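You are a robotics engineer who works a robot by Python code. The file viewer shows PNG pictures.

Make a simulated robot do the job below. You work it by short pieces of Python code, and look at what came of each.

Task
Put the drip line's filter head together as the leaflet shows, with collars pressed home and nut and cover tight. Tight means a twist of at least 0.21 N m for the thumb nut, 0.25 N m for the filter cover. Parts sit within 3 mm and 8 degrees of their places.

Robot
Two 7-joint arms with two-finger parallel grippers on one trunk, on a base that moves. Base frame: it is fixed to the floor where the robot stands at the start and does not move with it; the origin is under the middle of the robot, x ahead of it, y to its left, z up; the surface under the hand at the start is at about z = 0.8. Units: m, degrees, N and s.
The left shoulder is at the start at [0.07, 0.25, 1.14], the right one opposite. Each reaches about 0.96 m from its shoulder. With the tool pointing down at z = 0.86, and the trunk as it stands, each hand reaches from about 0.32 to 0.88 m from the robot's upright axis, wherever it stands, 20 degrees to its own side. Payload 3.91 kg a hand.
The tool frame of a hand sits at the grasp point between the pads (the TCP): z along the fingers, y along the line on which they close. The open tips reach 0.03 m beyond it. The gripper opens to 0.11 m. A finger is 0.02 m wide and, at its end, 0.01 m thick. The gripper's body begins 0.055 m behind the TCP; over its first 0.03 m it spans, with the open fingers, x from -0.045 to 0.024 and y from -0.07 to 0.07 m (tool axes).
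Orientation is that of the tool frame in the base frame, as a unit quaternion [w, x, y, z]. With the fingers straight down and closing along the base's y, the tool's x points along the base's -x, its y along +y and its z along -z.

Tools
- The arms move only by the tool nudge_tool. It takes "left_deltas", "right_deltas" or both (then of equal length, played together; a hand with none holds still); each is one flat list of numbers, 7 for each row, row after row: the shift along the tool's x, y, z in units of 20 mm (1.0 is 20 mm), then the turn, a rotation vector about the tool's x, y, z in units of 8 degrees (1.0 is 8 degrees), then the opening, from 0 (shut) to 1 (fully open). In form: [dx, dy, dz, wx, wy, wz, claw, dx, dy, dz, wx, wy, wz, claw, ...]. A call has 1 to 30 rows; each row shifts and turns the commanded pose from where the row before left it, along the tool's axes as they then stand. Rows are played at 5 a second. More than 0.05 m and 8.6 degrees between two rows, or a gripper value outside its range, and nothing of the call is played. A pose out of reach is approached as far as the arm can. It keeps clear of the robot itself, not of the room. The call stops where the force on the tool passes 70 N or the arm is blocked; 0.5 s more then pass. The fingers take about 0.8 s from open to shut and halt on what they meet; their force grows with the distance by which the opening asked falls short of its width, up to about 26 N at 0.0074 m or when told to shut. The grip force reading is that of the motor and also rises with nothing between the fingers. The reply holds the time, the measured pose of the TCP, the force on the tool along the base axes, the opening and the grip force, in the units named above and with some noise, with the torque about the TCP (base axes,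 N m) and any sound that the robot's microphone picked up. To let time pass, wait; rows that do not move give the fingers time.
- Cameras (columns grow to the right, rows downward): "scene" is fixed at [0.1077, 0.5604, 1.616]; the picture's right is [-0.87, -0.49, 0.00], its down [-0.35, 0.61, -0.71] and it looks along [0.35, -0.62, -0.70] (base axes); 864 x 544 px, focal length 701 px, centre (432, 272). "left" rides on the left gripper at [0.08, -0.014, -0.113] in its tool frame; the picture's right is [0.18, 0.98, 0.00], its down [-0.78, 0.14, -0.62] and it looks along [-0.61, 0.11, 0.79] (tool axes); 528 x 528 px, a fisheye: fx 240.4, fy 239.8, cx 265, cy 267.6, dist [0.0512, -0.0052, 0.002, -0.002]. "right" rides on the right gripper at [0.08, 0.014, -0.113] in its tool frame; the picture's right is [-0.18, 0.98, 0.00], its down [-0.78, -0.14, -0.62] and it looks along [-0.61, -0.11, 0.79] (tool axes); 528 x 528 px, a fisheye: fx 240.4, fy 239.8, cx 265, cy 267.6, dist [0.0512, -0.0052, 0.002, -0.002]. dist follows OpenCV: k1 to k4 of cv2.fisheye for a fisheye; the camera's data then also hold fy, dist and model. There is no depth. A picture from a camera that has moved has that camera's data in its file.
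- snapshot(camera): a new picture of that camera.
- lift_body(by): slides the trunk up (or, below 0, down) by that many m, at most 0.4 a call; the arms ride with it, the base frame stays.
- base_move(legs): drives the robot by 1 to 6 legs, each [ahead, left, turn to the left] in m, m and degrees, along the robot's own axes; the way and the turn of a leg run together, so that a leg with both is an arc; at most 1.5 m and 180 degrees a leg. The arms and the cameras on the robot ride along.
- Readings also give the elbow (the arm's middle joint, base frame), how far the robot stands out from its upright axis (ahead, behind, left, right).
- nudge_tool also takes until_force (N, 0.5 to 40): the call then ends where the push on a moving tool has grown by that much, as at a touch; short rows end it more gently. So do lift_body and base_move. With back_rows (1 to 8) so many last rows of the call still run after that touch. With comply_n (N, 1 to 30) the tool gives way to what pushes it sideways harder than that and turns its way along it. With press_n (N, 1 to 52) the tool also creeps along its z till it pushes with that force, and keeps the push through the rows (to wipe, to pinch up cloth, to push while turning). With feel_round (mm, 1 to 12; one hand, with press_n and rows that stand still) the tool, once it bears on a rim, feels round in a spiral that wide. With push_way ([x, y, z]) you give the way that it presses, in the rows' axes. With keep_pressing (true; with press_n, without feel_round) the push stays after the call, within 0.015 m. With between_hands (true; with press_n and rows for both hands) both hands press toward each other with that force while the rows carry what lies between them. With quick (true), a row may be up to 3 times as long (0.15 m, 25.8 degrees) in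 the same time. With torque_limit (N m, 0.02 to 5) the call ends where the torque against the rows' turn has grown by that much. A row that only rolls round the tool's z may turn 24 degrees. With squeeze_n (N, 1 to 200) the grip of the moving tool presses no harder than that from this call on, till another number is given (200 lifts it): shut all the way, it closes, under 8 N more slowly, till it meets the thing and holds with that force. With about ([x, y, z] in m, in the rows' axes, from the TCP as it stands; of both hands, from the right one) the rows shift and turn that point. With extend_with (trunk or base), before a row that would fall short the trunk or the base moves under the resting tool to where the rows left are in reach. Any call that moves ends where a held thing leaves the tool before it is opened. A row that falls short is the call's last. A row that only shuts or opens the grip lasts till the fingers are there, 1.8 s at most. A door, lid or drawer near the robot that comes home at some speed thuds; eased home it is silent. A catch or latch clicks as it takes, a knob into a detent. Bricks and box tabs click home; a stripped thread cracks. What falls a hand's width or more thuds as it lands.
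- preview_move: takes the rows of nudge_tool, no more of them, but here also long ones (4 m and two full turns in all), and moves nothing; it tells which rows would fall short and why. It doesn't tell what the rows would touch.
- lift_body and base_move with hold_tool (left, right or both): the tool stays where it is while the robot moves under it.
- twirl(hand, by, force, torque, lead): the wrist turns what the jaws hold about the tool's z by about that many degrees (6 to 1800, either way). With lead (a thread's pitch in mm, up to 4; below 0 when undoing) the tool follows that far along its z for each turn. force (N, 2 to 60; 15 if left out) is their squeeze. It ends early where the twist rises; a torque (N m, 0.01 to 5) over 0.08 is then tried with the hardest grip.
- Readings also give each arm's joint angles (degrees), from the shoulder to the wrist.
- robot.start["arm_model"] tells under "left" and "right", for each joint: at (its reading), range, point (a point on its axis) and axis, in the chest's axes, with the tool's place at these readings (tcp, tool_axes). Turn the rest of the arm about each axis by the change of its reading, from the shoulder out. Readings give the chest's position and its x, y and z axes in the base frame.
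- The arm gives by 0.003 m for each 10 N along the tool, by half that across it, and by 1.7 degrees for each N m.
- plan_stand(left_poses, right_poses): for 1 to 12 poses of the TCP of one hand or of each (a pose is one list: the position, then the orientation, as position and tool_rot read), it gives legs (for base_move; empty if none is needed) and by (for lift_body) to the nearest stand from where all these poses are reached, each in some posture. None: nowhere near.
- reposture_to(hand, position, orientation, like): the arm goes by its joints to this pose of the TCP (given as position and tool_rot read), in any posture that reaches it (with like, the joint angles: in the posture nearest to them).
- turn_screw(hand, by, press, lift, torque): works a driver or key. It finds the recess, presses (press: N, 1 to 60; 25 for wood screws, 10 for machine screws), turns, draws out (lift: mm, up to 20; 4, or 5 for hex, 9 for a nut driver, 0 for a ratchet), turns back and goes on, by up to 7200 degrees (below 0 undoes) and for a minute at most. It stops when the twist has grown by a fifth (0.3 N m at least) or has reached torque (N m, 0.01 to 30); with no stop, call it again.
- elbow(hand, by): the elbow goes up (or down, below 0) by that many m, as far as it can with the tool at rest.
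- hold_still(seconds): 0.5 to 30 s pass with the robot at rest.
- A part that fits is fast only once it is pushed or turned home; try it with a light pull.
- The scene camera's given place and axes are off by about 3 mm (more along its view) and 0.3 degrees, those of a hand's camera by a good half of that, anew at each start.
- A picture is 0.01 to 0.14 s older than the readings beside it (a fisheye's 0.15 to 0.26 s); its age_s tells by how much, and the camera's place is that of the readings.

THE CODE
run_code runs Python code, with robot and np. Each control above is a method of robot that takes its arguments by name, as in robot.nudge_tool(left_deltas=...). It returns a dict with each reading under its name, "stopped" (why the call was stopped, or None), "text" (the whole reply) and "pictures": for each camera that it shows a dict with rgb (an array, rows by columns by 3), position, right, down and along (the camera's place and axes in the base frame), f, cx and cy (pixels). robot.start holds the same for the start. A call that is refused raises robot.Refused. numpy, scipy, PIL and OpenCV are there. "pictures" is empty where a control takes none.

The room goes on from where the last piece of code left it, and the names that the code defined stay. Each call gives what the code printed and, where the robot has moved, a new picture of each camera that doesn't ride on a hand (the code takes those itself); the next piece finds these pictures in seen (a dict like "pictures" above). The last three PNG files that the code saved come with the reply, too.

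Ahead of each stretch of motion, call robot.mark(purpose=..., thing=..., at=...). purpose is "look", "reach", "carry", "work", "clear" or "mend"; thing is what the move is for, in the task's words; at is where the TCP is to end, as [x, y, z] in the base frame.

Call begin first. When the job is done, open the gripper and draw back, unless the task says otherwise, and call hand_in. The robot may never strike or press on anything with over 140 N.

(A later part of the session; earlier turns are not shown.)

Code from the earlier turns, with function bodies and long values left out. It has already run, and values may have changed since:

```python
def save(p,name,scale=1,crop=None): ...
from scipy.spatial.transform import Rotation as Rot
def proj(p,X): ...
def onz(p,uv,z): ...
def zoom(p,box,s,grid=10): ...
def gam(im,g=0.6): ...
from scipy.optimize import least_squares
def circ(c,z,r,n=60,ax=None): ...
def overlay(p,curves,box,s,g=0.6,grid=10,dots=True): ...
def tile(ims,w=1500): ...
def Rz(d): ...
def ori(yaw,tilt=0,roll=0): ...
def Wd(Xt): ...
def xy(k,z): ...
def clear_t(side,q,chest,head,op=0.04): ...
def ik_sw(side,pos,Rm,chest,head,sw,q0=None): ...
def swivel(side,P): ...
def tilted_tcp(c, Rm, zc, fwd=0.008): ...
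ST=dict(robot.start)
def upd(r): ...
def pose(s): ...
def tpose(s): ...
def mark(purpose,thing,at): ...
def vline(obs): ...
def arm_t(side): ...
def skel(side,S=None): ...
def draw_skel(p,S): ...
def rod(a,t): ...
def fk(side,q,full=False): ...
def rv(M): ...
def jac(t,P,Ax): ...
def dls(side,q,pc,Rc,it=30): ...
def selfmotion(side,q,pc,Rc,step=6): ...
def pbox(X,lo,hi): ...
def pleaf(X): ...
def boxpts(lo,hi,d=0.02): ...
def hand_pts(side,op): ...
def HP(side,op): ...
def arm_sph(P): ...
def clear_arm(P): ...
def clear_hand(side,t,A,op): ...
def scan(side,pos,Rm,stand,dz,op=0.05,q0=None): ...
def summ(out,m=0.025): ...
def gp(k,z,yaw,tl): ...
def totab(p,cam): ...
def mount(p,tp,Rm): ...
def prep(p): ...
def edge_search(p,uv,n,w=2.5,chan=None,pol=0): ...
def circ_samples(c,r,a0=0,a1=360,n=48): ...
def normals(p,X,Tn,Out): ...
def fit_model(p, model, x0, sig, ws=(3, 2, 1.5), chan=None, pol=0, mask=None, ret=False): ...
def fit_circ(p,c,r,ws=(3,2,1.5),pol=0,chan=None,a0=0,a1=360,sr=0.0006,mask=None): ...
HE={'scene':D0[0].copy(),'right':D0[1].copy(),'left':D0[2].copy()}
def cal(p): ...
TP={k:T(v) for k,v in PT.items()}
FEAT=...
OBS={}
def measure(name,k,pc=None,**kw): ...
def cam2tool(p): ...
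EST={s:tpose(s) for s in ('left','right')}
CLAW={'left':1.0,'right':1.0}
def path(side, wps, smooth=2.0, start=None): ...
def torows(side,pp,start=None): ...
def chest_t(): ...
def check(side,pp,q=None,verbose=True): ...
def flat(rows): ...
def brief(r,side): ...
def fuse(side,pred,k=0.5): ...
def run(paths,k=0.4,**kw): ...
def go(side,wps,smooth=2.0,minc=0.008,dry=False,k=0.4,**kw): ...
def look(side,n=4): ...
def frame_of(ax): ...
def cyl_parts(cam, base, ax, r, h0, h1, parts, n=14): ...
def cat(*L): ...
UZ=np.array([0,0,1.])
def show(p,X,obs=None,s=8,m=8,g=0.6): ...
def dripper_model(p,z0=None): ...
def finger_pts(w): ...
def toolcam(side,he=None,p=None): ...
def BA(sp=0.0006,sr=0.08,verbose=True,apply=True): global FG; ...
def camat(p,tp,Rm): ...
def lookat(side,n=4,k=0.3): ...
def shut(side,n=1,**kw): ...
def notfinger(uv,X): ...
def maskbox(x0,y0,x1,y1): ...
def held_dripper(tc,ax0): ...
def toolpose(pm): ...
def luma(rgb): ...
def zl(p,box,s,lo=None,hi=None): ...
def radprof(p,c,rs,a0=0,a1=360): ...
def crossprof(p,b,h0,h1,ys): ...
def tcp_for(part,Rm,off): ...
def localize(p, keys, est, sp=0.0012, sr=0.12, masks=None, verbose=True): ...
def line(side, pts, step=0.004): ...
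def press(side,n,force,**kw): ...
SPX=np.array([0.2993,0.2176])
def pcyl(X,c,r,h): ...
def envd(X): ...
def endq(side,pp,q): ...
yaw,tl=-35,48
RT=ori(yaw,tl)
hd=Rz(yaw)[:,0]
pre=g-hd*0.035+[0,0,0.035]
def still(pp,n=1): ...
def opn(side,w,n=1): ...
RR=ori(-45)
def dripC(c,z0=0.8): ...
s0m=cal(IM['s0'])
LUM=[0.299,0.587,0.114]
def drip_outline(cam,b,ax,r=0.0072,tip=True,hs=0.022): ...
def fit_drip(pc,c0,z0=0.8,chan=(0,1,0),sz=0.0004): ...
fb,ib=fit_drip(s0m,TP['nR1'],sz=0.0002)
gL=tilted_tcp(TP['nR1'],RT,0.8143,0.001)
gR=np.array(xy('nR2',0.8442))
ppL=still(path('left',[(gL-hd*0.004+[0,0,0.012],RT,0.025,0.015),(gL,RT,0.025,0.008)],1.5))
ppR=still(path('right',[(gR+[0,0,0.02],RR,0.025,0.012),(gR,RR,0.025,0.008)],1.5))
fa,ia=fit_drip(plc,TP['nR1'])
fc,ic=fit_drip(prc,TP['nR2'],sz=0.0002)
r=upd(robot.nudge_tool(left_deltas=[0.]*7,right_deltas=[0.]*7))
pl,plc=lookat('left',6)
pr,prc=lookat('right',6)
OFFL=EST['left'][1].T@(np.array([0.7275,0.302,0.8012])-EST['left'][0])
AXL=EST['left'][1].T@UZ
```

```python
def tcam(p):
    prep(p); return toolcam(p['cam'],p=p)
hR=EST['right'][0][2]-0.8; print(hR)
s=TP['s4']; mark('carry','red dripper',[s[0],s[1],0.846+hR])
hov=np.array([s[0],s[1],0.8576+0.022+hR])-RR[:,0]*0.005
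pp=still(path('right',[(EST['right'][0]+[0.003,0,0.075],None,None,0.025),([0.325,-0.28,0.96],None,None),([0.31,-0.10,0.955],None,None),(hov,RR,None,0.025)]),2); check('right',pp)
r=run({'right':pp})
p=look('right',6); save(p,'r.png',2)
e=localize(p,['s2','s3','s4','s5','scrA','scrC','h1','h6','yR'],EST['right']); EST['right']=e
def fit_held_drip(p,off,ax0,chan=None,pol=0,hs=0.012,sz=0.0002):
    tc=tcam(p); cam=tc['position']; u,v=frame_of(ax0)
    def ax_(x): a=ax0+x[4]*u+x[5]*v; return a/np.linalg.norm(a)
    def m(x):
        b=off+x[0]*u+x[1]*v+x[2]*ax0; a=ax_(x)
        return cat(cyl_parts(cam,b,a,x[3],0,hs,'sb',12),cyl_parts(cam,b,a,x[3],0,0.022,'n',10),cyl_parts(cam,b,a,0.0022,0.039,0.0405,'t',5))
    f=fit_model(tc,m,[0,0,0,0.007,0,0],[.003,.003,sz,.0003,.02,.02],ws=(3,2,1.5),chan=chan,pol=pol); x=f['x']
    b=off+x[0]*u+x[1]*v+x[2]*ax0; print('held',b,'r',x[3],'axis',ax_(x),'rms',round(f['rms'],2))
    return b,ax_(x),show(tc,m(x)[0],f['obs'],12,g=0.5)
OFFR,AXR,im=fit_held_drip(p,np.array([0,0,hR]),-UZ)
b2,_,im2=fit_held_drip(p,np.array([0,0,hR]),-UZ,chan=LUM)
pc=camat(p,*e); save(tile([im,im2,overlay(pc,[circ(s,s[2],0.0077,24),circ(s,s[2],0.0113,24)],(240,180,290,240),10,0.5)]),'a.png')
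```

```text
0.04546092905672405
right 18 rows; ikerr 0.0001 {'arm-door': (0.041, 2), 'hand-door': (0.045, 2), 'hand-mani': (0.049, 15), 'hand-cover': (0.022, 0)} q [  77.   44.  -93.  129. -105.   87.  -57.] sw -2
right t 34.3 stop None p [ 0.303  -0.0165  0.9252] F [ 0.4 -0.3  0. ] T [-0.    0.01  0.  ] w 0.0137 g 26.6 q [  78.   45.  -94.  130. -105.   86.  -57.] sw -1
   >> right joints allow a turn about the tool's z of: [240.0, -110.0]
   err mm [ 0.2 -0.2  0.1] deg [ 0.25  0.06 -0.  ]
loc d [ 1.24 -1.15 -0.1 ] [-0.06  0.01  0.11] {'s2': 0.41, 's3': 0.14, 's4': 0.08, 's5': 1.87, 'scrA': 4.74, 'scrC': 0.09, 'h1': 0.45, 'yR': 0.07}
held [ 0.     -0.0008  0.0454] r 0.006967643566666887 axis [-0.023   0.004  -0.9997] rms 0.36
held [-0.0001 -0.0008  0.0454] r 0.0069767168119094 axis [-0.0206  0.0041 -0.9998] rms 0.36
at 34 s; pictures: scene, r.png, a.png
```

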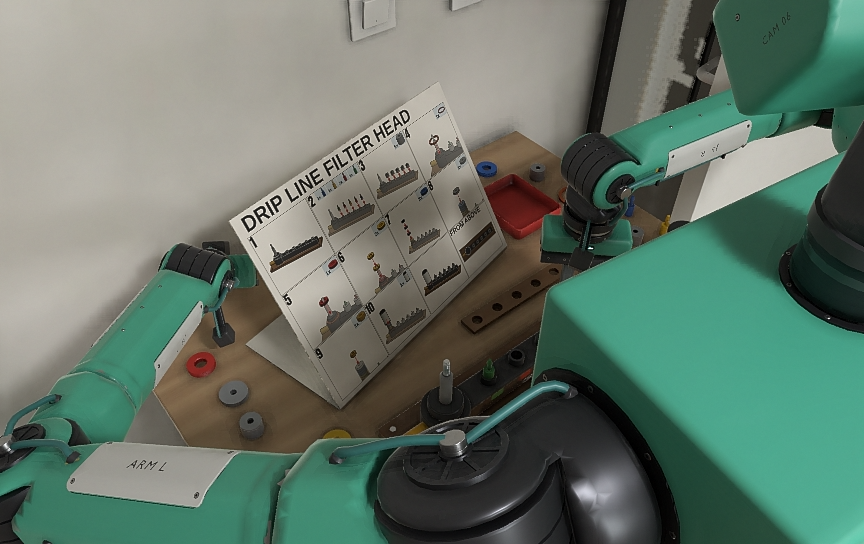

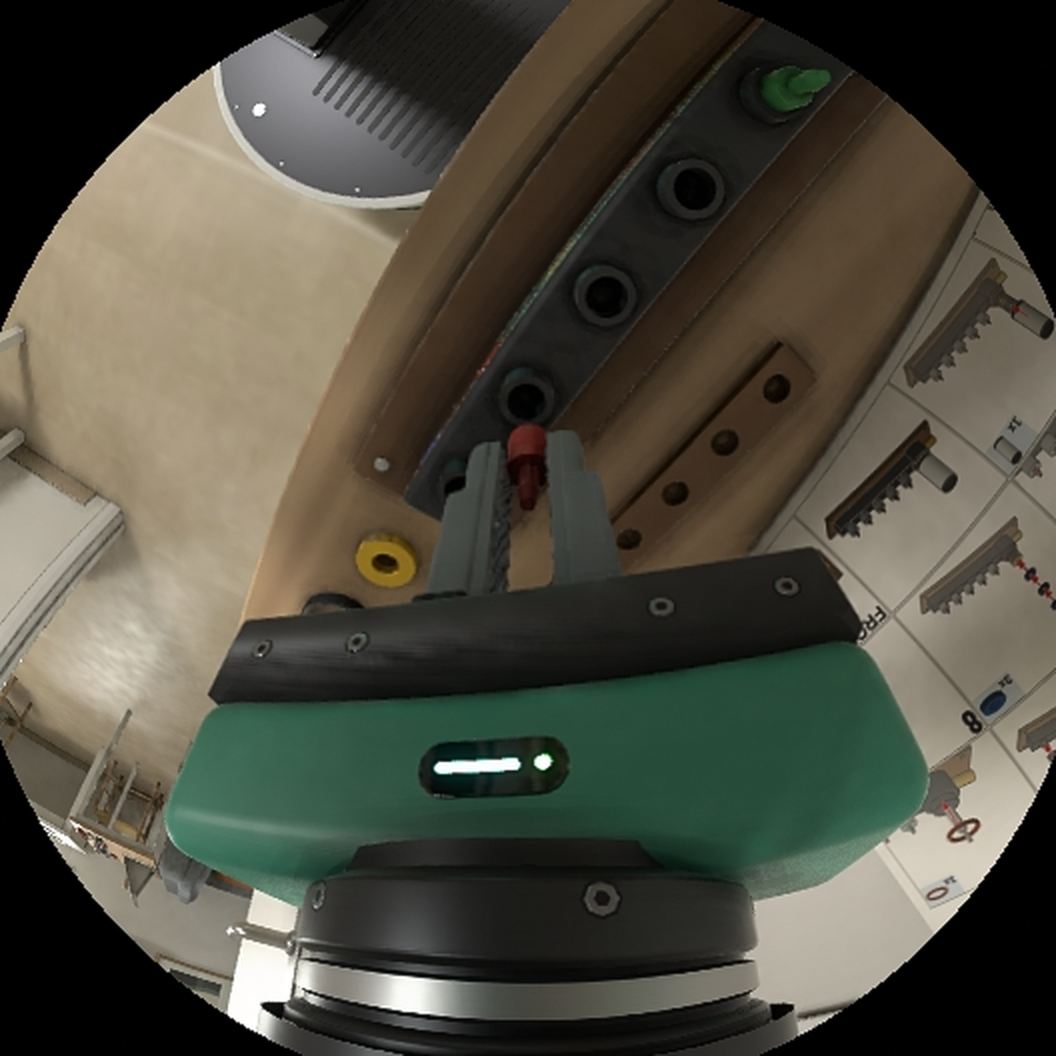

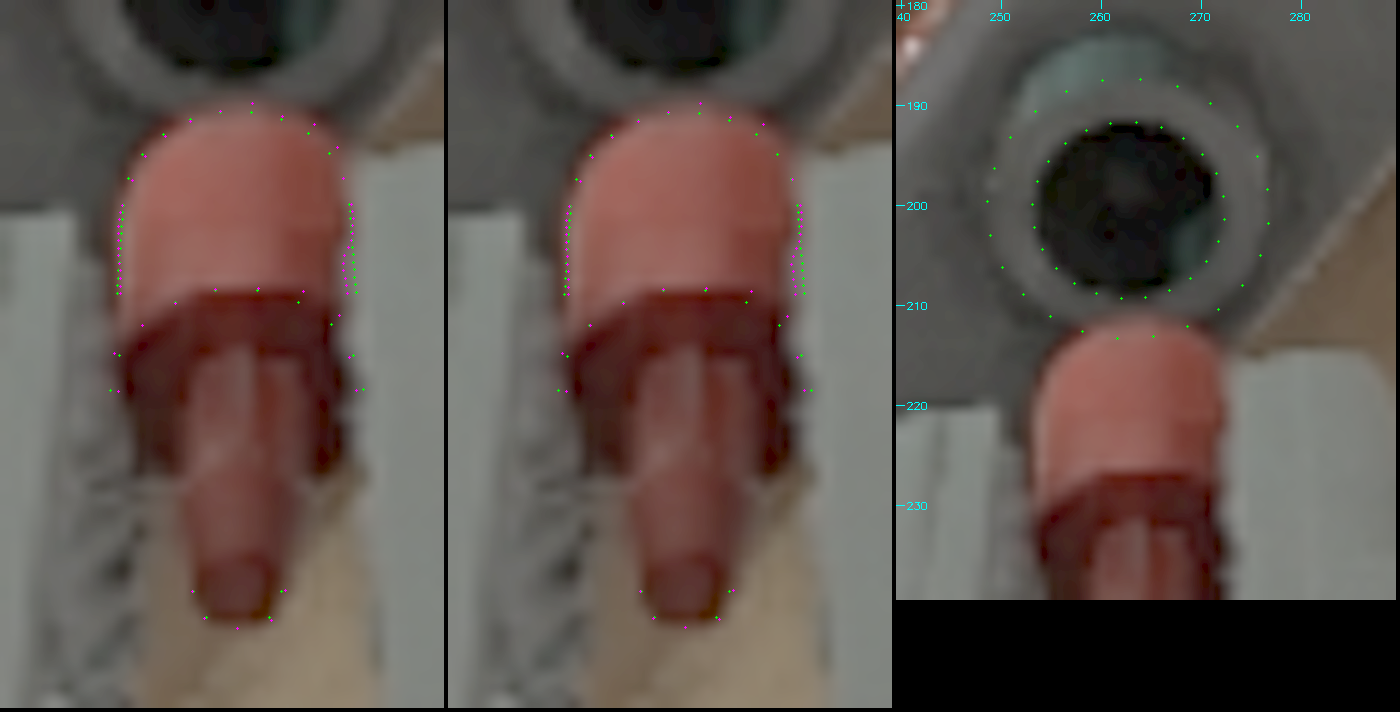

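```python
def hidden(side,Xt,op):
    # does the hand hide tool-frame points Xt from its camera
    o=toolcam(side)['position']; t=np.linspace(0.05,1,60)[:,None,None]; S=o+(Xt[None]-o)*t
    m=(pbox(S,np.array([-0.045,-0.075,-0.085]),np.array([0.026,0.075,-0.053]))==0)
    Sa=S.copy(); Sa[...,1]=np.abs(Sa[...,1])
    m|=pbox(Sa,np.array([-0.012,op/2-0.001,-0.055]),np.array([0.012,op/2+0.012,0.0305]))==0
    m|=pbox(Sa,np.array([-0.012,op/2-0.001,-0.055]),np.array([0.012,op/2+0.018,0.014]))==0
    if HELD.get(side) is not None:
        b,ax,r_,h=HELD[side]; d=S-b; hh=d@ax; m|=(hh>-0.001)&(hh<h+0.001)&(np.linalg.norm(d-hh[...,None]*ax,axis=-1)<r_+0.001)
    return m.any(0)
HELD={}
def vismask(p,est):
    side=p['cam']; op=ST[side+'_gripper_width']
    return lambda uv,X:1.0*(~hidden(side,(X-est[0])@est[1],op))*(np.hypot(uv[:,0]-265,uv[:,1]-267.6)<272)*(uv.min(1)>4)*(uv.max(1)<523)
def localize(p,keys,est,sp=0.0012,sr=0.12,verbose=True,store=True):
    pc=camat(p,*est); obs=[]; mk=vismask(p,est)
    for k in keys:
        r_,pol=FEAT[k]; X=circ_samples(TP[k],r_+0.0015)[0]
        if mk(proj(pc,X),X).mean()<(0.6 if k[0]=='s' and len(k)==2 else 0.95): continue
        f=fit_circ(pc,TP[k],r_,ws=(3,2,1.5),pol=pol if pol else 1,mask=mk)
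        if f is None or f['rms']>0.4 or f['n']<15 or abs(f['x'][2]-r_)>0.0009: continue
        obs.append((k,proj(pc,[*f['x'][:2],TP[k][2]])))
    def pose_(x): return est[0]+x[:3],Rot.from_rotvec(x[3:]).as_matrix()@est[1]
    while True:
        X=np.array([TP[k] for k,_ in obs]); UV=np.array([u for _,u in obs]); sg=np.array([0.15 if k[0] in 'sc' else 0.3 for k,_ in obs])[:,None]
        fn=lambda x:np.r_[((proj(camat(p,*pose_(x)),X)-UV)/sg).ravel(),x[:3]/sp,x[3:]/np.radians(sr)]
        o=least_squares(fn,np.zeros(6),loss='soft_l1',x_scale=1e-3)
        e=np.linalg.norm(o.fun[:-6].reshape(-1,2)*sg,axis=1)
        if e.max()<0.7 or len(obs)<=2: break
        print('  drop',obs[int(e.argmax())][0],e.max().round(2)); obs.pop(int(e.argmax()))
    if store:
        for (k,u),s_ in zip(obs,sg): OBS[(p['name'],k)]=(u,float(s_[0]))
    if verbose: print('loc d',(o.x[:3]*1000).round(2),np.degrees(o.x[3:]).round(2),{k:round(float(v),2) for (k,_),v in zip(obs,e)})
    return pose_(o.x)
OFFR=np.array([0,-0.0007,0.0454]); HELD['right']=(OFFR,-UZ,0.007,0.04)
LM_=['s2','s3','s4','s5','scrA','scrB','scrC','h1','h6','yR','yL','bL','cL1','cL2','cR1','bR1']
e=localize(p,LM_,EST['right']); EST['right']=e
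r=run({'right':still(path('right',[(tcp_for([s[0],s[1],0.870],RR,OFFR),RR,None,0.015),(tcp_for([s[0],s[1],0.8605],RR,OFFR),RR,None,0.01)],1.0),2)},k=0.1)
p=look('right',6); e=localize(p,LM_,EST['right']); EST['right']=e; print('bottom',e[0]+e[1]@OFFR,s)
pc=camat(p,*e); save(overlay(pc,[circ(s,s[2],0.0077,24),circ(s,s[2],0.0113,24)],(235,185,295,255),12,0.5),'a.png')
```

```text
loc d [-0.04 -0.03  0.24] [ 0.05 -0.03 -0.07] {'s2': 0.1, 's3': 0.06, 's4': 0.05, 'scrC': 0.05, 'h1': 0.29, 'yR': 0.18}
right t 35.4 stop None p [ 0.2971 -0.0115  0.9068] F [0.7 0.5 0.2] T [0.   0.02 0.03] w 0.0137 g 26.1 q [  76.   44.  -95.  130. -108.   85.  -56.] sw -1
   >> right joints allow a turn about the tool's z of: [240.0, -120.0]
   err mm [-2.7  0.7  0.9] deg [ 0.25  0.06 -0.  ]
loc d [-0.72  1.01  0.94] [ 0.08 -0.01 -0.05] {'s2': 0.07, 's3': 0.08, 'scrC': 0.05, 'h1': 0.08}
bottom [ 0.2983 -0.0116  0.8615] [ 0.2993 -0.0127  0.8576]
at 35 s; pictures: scene, a.png
```

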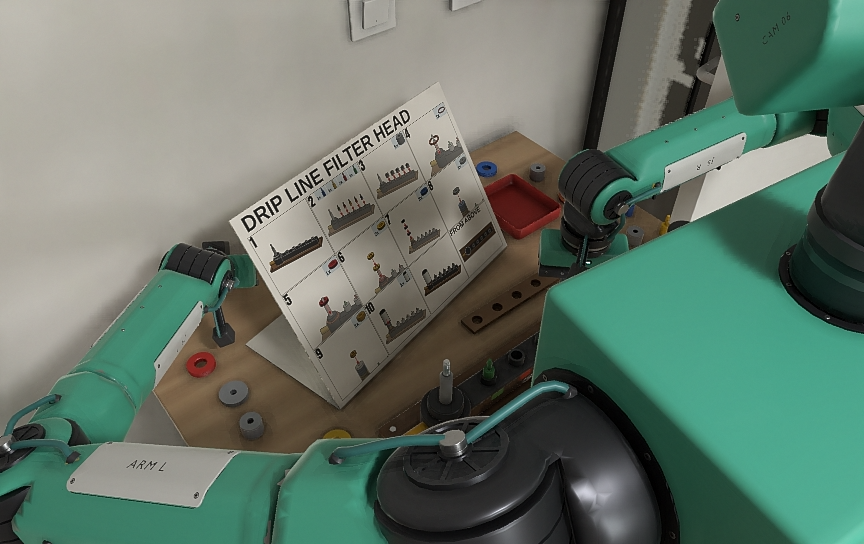

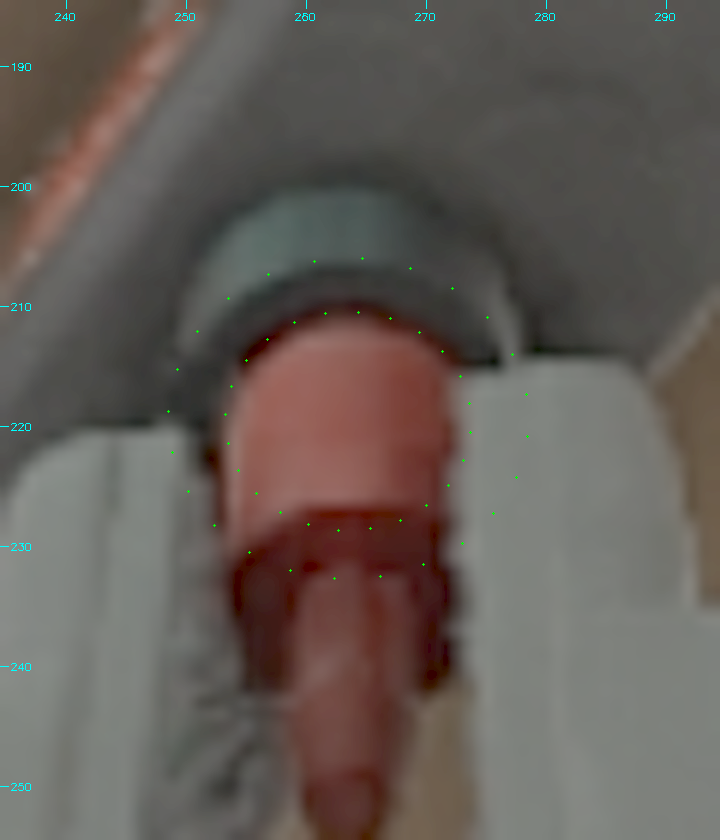

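```python
def insert(side,tgt,off,z_al,z_end,force=3.0,step=0.003):
    Rm=EST[side][1]
    pp=line(side,[tcp_for([tgt[0],tgt[1],z_al+0.001],Rm,off),tcp_for([tgt[0],tgt[1],z_al],Rm,off),tcp_for([tgt[0],tgt[1],z_end],Rm,off)],step)
    r=run({side:pp},until_force=force); print('   part z',(EST[side][0]+EST[side][1]@off).round(4)); return r
r=insert('right',s,OFFR,0.8592,0.843)
p=look('right',4); e=localize(p,LM_,EST['right'],store=False); print('bottom',e[0]+e[1]@OFFR,s)
pc=camat(p,*e); save(overlay(pc,[circ(s,s[2],0.0077,24),circ(s,s[2],0.0113,24)],(235,185,295,255),12,0.5),'a.png')
```

```text
right t 36.8 stop stopped in row 4 (right hand): the force on the tool changed by as much as was asked; the commanded pose now lies on the row's line, as far along as the tool got p [ 0.2989 -0.0125  0.9036] F [ 0.8 -0.1  0.3] T [-0.    0.03 -0.04] w 0.0137 g 26.7 q [  76.   44.  -95.  130. -108.   85.  -56.] sw -1
   >> right joints allow a turn about the tool's z of: [240.0, -120.0]
   >> stopped in row 4 (right hand): the force on the tool changed by as much as was asked; the commanded pose now lies on the row's line, as far along as the tool got
   part z [ 0.2983 -0.0128  0.8582]
loc d [ 0.86  0.32 -0.73] [-0.01 -0.09  0.03] {'s2': 0.02, 's3': 0.03, 'scrC': 0.07, 'h1': 0.32}
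bottom [ 0.2992 -0.0125  0.8575] [ 0.2993 -0.0127  0.8576]
at 37 s; pictures: scene, a.png
```

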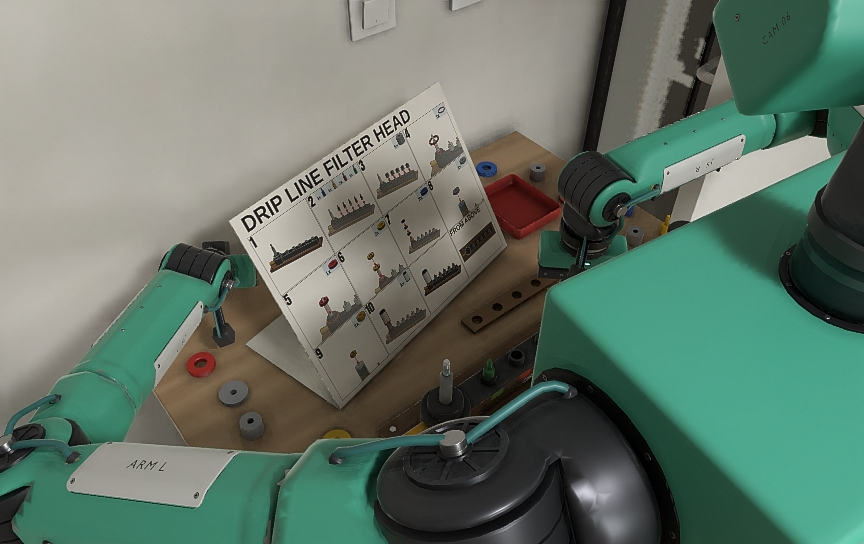

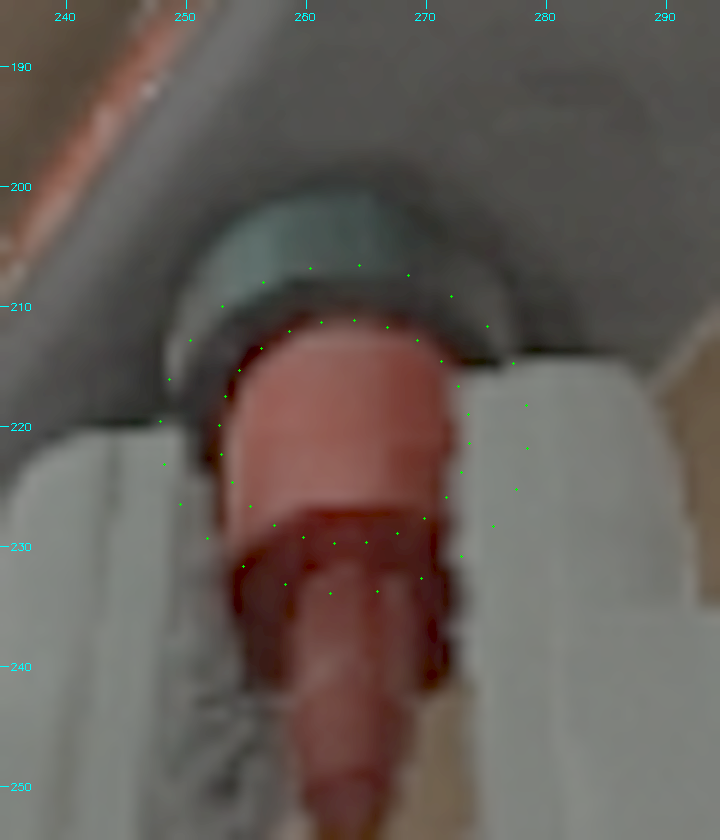

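```python
EST['right']=e
r=press('right',5,6,feel_round=2)
p=look('right',4); e=localize(p,LM_,EST['right'],store=False); print('bottom',e[0]+e[1]@OFFR,s)
pc=camat(p,*e); save(overlay(pc,[circ(s,s[2],0.0077,24),circ(s,s[2],0.0113,24)],(235,185,295,255),12,0.5),'a.png')
```

```text
right t 43.3 stop stopped in row 5 (right hand): it sank and bears again, or is held from two sides; the commanded pose is now the measured one p [ 0.2974 -0.0129  0.8923] F [2.2 1.4 0.6] T [ 0.02 -0.05  0.01] w 0.0137 g 26.2 q [  74.   44.  -96.  130. -111.   84.  -55.] sw -1
   >> right joints allow a turn about the tool's z of: [240.0, -120.0]
   >> the right tool went since the first touch: [-0.0017, 0.0001, 0.0006]
   >> stopped in row 5 (right hand): it sank and bears again, or is held from two sides; the commanded pose is now the measured one
loc d [ 0.54  0.45 -0.13] [-0.05 -0.01  0.03] {'s2': 0.04, 's3': 0.04, 'scrC': 0.03, 'h1': 0.16}
bottom [ 0.2983 -0.0131  0.8468] [ 0.2993 -0.0127  0.8576]
at 43 s; pictures: scene, a.png
```

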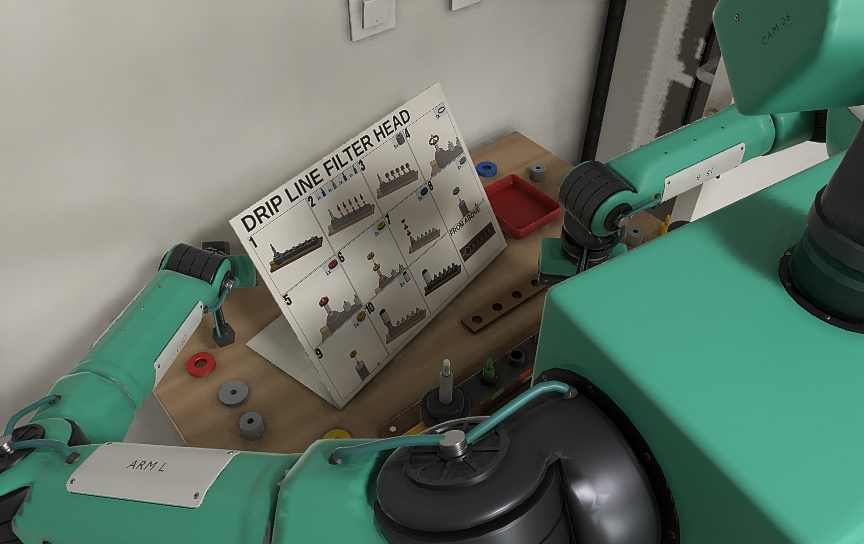

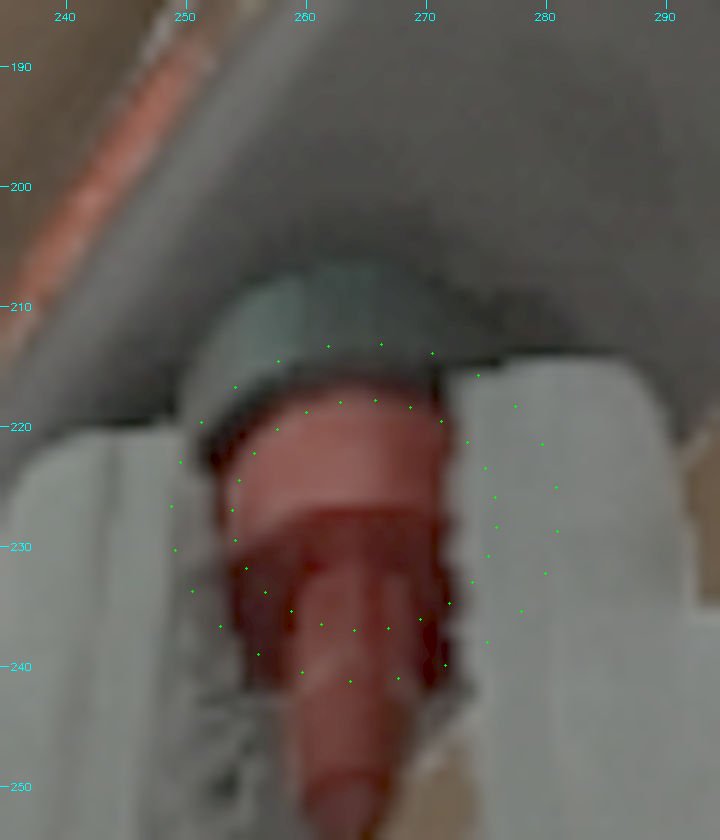

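```python
EST['right']=e; HELD['right']=None
mark('clear','red dripper',EST['right'][0]+[0,0,0.045])
r=opn('right',0.025)
RY=ori(-60,10); gY=tilted_tcp(TP['nY'],RY,0.8142,0.007)
ppR=still(path('right',[(EST['right'][0]+[0,0,0.045],None,None,0.02),([0.335,-0.15,0.955],ori(-52,5),None),([0.355,-0.29,0.94],RY,None),(gY+[0,0,0.045],RY,None,0.02)]),2); check('right',ppR)
R2=ori(-14,48); s=TP['s2']; OFFL[1]=0.0
g2=tcp_for([s[0],s[1],0.8576],R2,OFFL); hd2=Rz(-14)[:,0]
wps=[(EST['left'][0]+[-0.004,0.003,0.02],RT,None,0.015),(pre+[0,0,-0.003],RT,None,0.02),([0.56,0.455,0.925],ori(yaw,tl-5),None),([0.41,0.41,0.96],ori(-25,25),None),([0.36,0.25,1.015],ori(-14,30),None),(g2+[0.02,0.01,0.085],ori(-14,44),None),(g2+[0,0,0.05],R2,None,0.025),(g2+[0,0,0.03],R2,None,0.015)]
ppL=still(path('left',wps),2); check('left',ppL)
print(robot.preview_move(left_deltas=flat(torows('left',ppL)[:30]))['text'],robot.preview_move(right_deltas=flat(torows('right',ppR)[:30]))['text'])
mark('carry','red dripper',g2-[0,0,0.012])
r=run({'left':ppL,'right':ppR})
pl=look('left',6); pr,prc=lookat('right',6); save(pl,'l.png',2); save(pr,'r.png',2)
```

```text
right t 43.8 stop None p [ 0.2974 -0.0119  0.8913] F [-0.3  0.1 -0.5] T [-0.02 -0.01 -0.02] w 0.0249 g 0.0 q [  74.   44.  -96.  130. -111.   84.  -55.] sw -1
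   >> right joints allow a turn about the tool's z of: [240.0, -120.0]
right 18 rows; ikerr 0.0001 {'arm-door': (0.054, 15), 'hand-door': (0.034, 17), 'hand-mani': (0.021, 0), 'hand-cover': (0.025, 10)} q [  77.   73.  -95.  109. -110.   75.  -88.] sw 8
left 30 rows; ikerr 0.0001 {'arm-leaf': (0.032, 3), 'arm-spindle': (0.064, 27), 'hand-leaf': (0.037, 6), 'hand-wall': (0.016, 0), 'hand-mani': (0.054, 27), 'hand-spindle': (0.054, 20)} q [  66.    8. -104.  131. -164.  114.  -72.] sw -13
every row is in reach every row is in reach
left t 50.0 stop None p [0.2833 0.0951 0.9272] F [-0.1 -0.4 -1.2] T [ 0.   -0.01  0.  ] w 0.0138 g 26.5 q [  92.   -3. -120.  132. -144.  101.  -44.] sw 18
   >> left joints allow a turn about the tool's z of: [90.0, -240.0]
   >> right joints allow a turn about the tool's z of: [260.0, -80.0]
   err mm [ 0.3 -0.1 -0.8] deg [-0.11 -0.08 -0.07]
right t 50.0 stop None p [ 0.3627 -0.333   0.8885] F [ 0.1  0.4 -0.2] T [0.03 0.03 0.05] w 0.0249 g 0.1 q [  79.   74.  -96.  111. -110.   75.  -87.] sw 8
   >> left joints allow a turn about the tool's z of: [90.0, -240.0]
   >> right joints allow a turn about the tool's z of: [260.0, -80.0]
   err mm [-2.4 -1.2 -2. ] deg [ 0.06 -0.13 -0.27]
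at 50 s; pictures: scene, l.png, r.png
```

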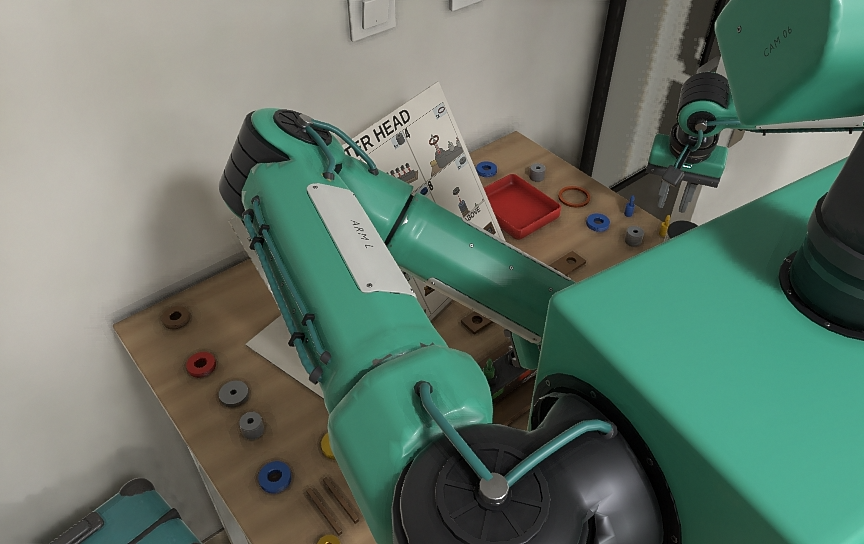

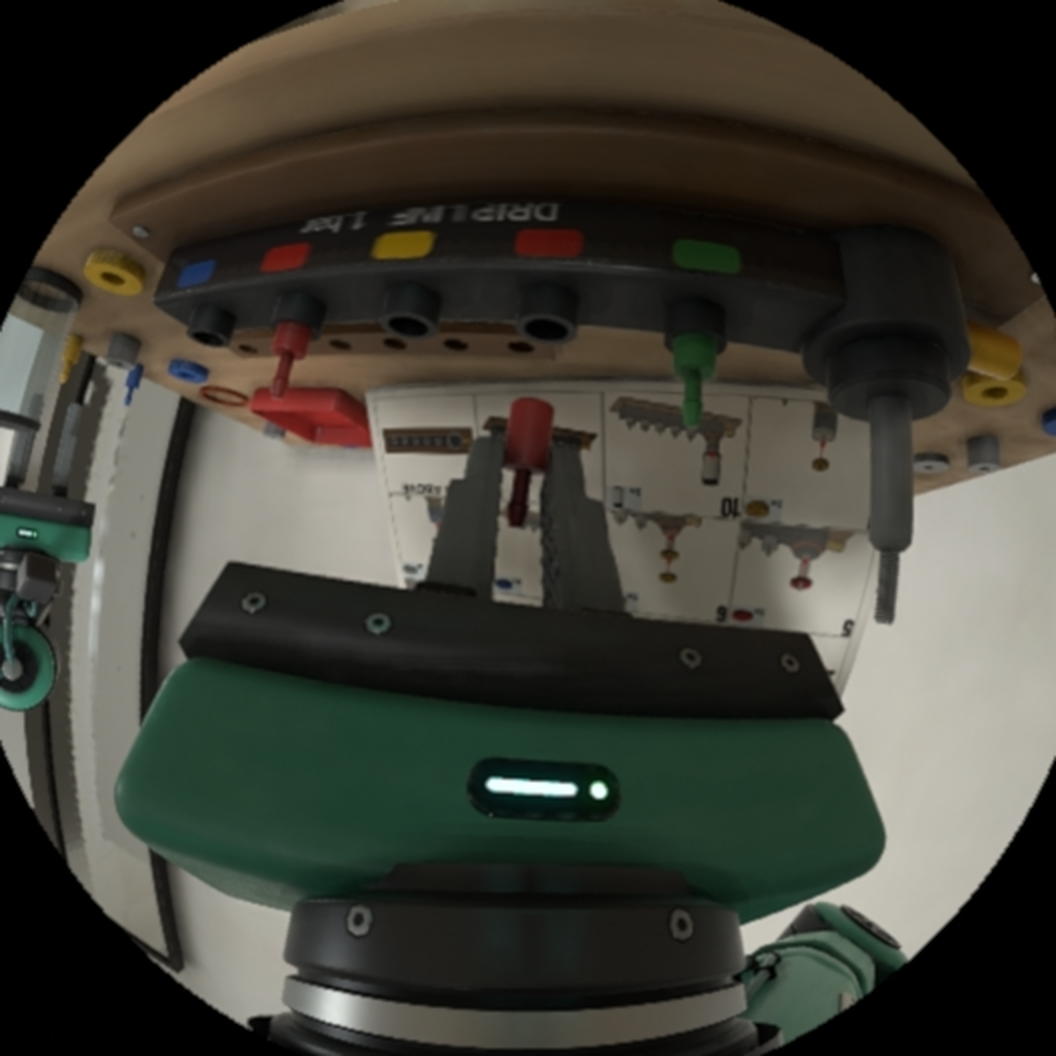

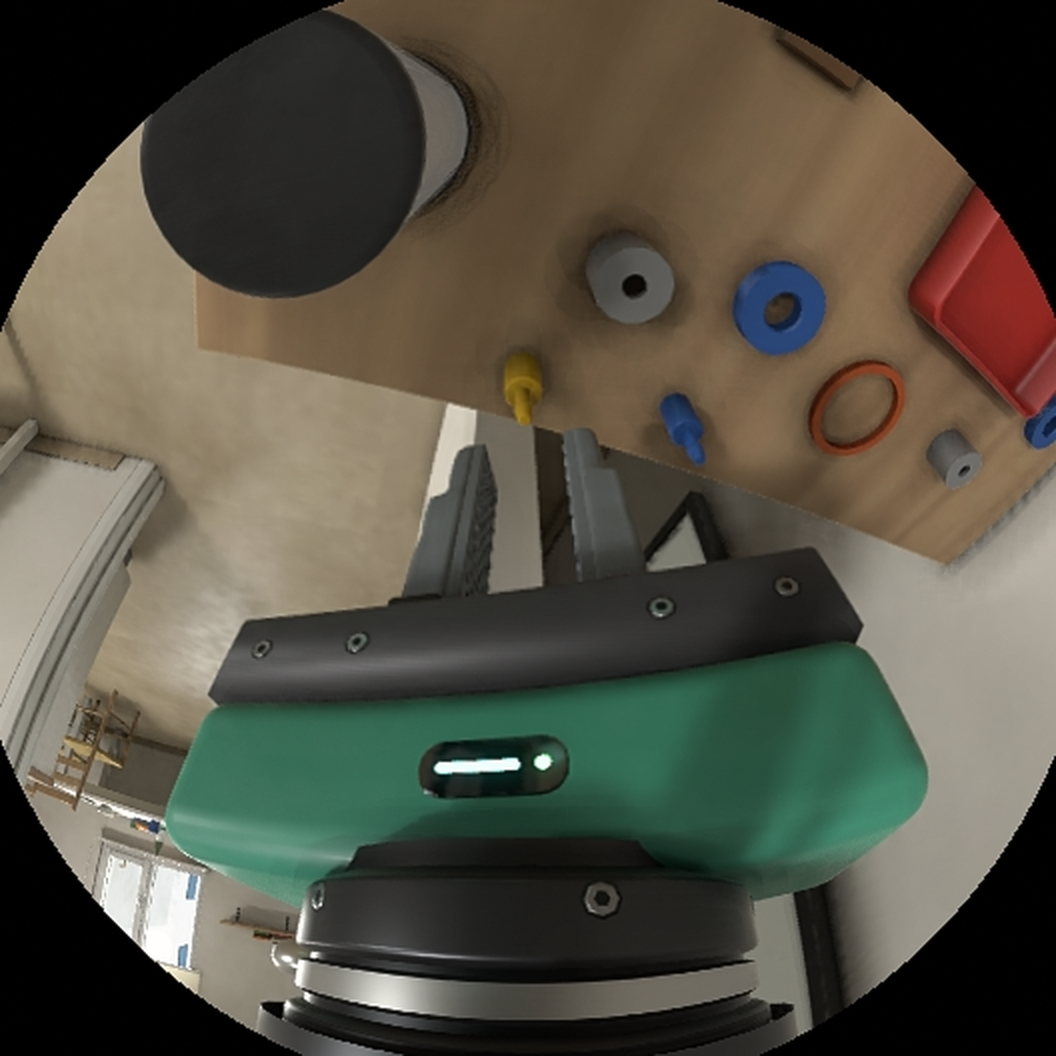

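```python
pl2=pl; HELD['left']=(OFFL,AXL,0.007,0.04)
e=localize(pl,['s2','s3','s5','h1','yR','scrC'],EST['left'],store=False); plc=camat(pl,*e)
C=[circ(TP[k],0.8576,r_,24) for k in ('s2','s3') for r_ in (0.0077,0.0113)]+[circ(TP[k],0.8456,0.0113,24) for k in ('s2','s3')]+[dripC(TP['s1'],0.8458),dripC(TP['s4'],0.8458)]
a=overlay(plc,C,(120,130,380,225),5.5,0.45)
C=[circ(SPX,z,r_,40) for z,r_ in ((0.9425,0.004),(0.92,0.0075),(0.868,0.0075),(0.868,0.023),(0.856,0.023),(0.856,0.033),(0.812,0.033))]
b_=overlay(plc,C,(390,100,495,325),4,0.45)
bb,aa,im=fit_held_drip(pl,OFFL,AXL,hs=0.013,sz=0.0005)
save(a,'a.png'); save(tile([b_,im]),'b.png'); print(OFFL,AXL)
```

```text
loc d [-0.86 -0.73 -0.41] [-0.02 -0.01 -0.08] {'s2': 0.06, 's3': 0.14, 's5': 0.49, 'h1': 0.12, 'yR': 0.41, 'scrC': 0.06}
held [0.0188 0.0001 0.0385] r 0.006986170671792487 axis [-0.7444 -0.0072 -0.6677] rms 0.44
[0.0187 0.     0.0395] [-0.7414  0.0009 -0.671 ]
at 50 s; pictures: a.png, b.png
```

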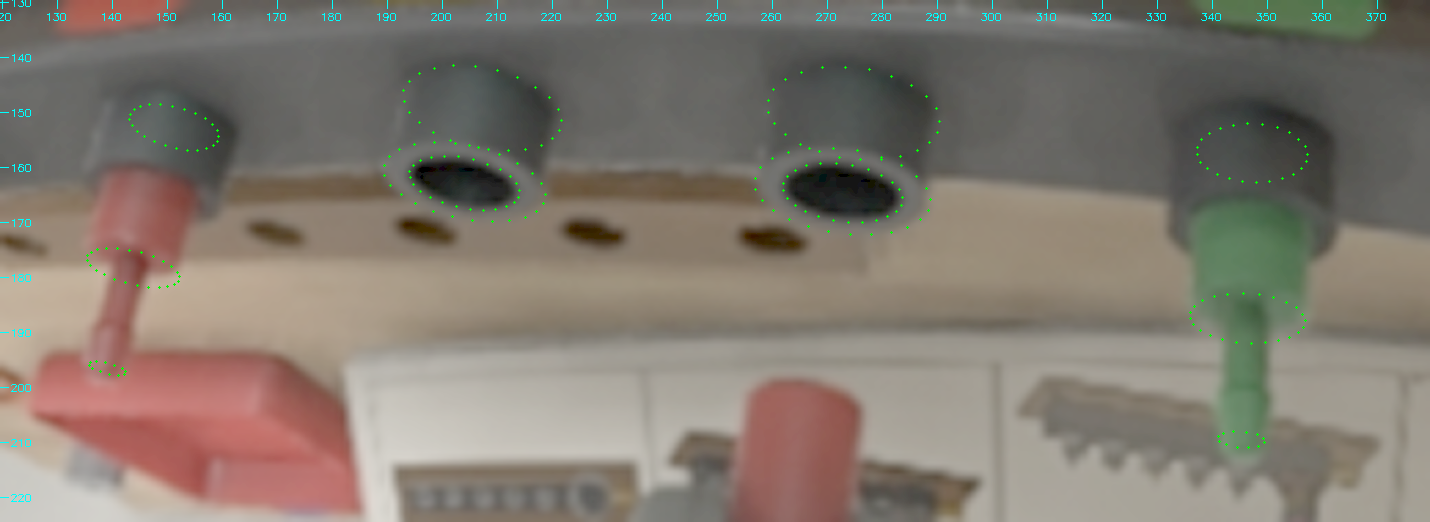

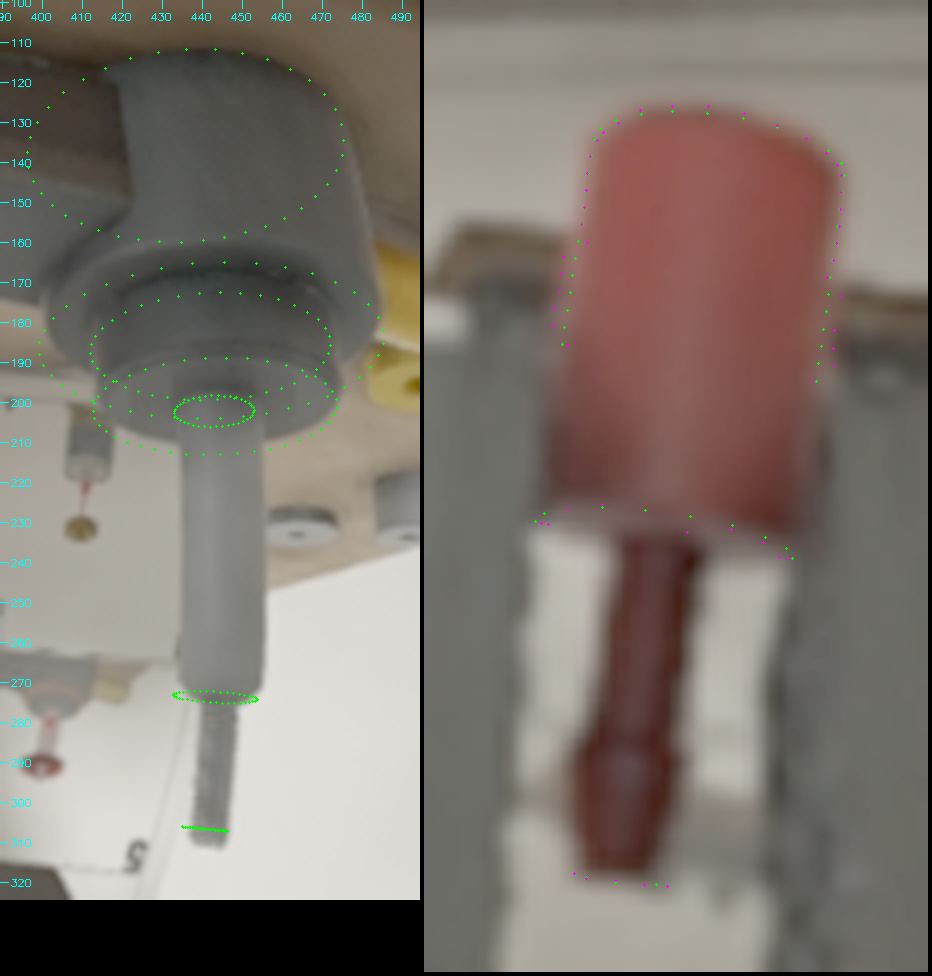

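```python
e=localize(pl,['s2','s3','h1'],EST['left']); BA(verbose=False); print(HE,TP['s2'],TP['s5'])
e=localize(pl,['s2','s3','h1','scrC'],e,store=False); EST['left']=e
bb,aa,im=fit_held_drip(pl,OFFL,AXL,hs=0.013,sz=0.0005)
OFFL=np.array([0.0187,bb[1],0.0390]); s=TP['s2']; ZS=s[2]
r=run({'left':still(path('left',[(tcp_for([s[0],s[1],ZS+0.018],R2,OFFL),R2,None,0.012),(tcp_for([s[0],s[1],ZS+0.004],R2,OFFL),R2,None,0.008)],1.0),2)},k=0.1)
p=look('left',6); e=localize(p,['s2','s3','s5','h1','scrC'],EST['left'],store=False); EST['left']=e; print('bottom',e[0]+e[1]@OFFL,s)
pc=camat(p,*e); b=e[0]+e[1]@OFFL
save(overlay(pc,[circ(s,s[2],0.0077,24),circ(s,s[2],0.0113,24),circ(b,b[2],0.007,24)],(235,170,295,230),14,0.45),'a.png')
```

```text
loc d [-0.5  -0.85 -0.59] [ 0.   -0.01 -0.06] {'s2': 0.03, 's3': 0.05, 'h1': 0.17}
{'scene': array([-0.0043,  0.0034,  0.0043, -0.003 ,  0.0003,  0.004 ]), 'right': array([ 0.0006,  0.002 , -0.0003, -0.0021,  0.0001, -0.0001]), 'left': array([ 0.0026, -0.0005,  0.002 , -0.0017,  0.0002, -0.0026])} [0.2993 0.0907 0.8581] [ 0.2993 -0.065   0.8581]
loc d [ 0.12 -0.42  0.43] [-0.    0.02 -0.03] {'s2': 0.07, 's3': 0.08, 'h1': 0.05, 'scrC': 0.03}
held [0.0189 0.0001 0.0383] r 0.006991384222110939 axis [-0.7421 -0.0062 -0.6703] rms 0.42
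left t 51.2 stop None p [0.2829 0.0972 0.9025] F [0.  1.1 0.1] T [-0.03 -0.01  0.  ] w 0.0138 g 26.0 q [  93.   -6. -126.  130. -145.   98.  -39.] sw 22
   >> left joints allow a turn about the tool's z of: [70.0, -240.0]
   err mm [-0.4  2.6  0.4] deg [-0.11 -0.08 -0.07]
loc d [-0.19  0.96  0.47] [-0.05  0.01 -0.04] {'s2': 0.09, 's3': 0.21, 's5': 0.08, 'scrC': 0.05}
bottom [0.2991 0.0919 0.8626] [0.2993 0.0907 0.8581]
at 51 s; pictures: scene, a.png
```

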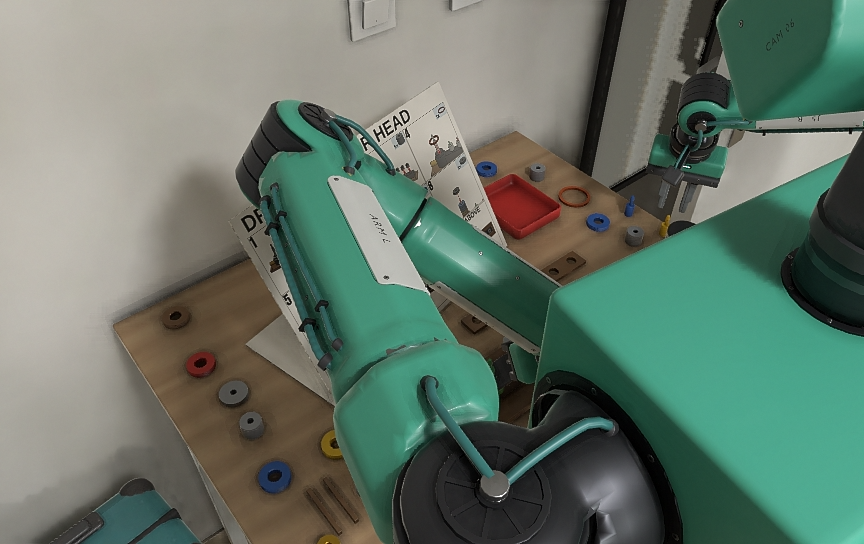

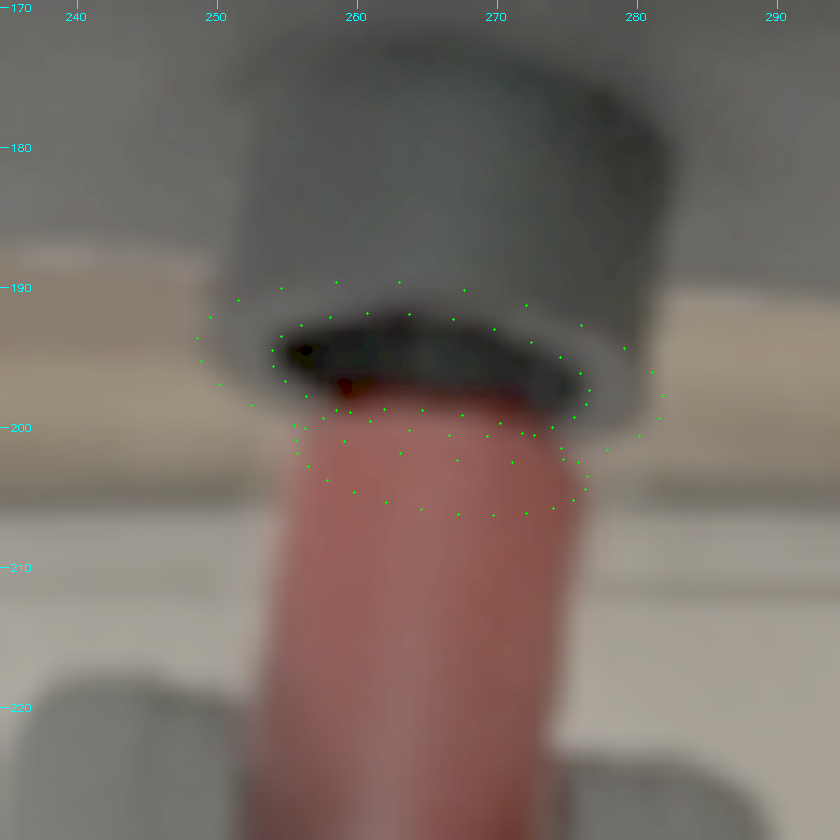

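```python
r=insert('left',s,OFFL,ZS+0.0016,0.843,force=5.0)
p=look('left',6); e=localize(p,['s2','s3','s5','h1','scrC'],EST['left'],store=False); EST['left']=e; print('bottom',e[0]+e[1]@OFFL,s)
pc=camat(p,*e); b=e[0]+e[1]@OFFL
save(overlay(pc,[circ(s,s[2],0.0077,24),circ(s,s[2],0.011,24)],(235,175,295,245),12,0.45),'a.png')
```

```text
left t 53.4 stop stopped in row 8 (left hand): the force on the tool changed by as much as was asked; the commanded pose now lies on the row's line, as far along as the tool got p [0.2834 0.0958 0.8877] F [ 0.3 -0.7 -0.9] T [-0.01 -0.01 -0.01] w 0.0138 g 26.6 q [  91.   -6. -127.  128. -147.   97.  -38.] sw 22
   >> left joints allow a turn about the tool's z of: [70.0, -230.0]
   >> stopped in row 8 (left hand): the force on the tool changed by as much as was asked; the commanded pose now lies on the row's line, as far along as the tool got
   part z [0.2994 0.0919 0.8477]
  drop s5 0.71
loc d [-0.15 -1.69 -0.9 ] [-0.1   0.01  0.03] {'s3': 0.05, 'scrC': 0.05}
bottom [0.2992 0.0902 0.8468] [0.2993 0.0907 0.8581]
at 53 s; pictures: scene, a.png
```

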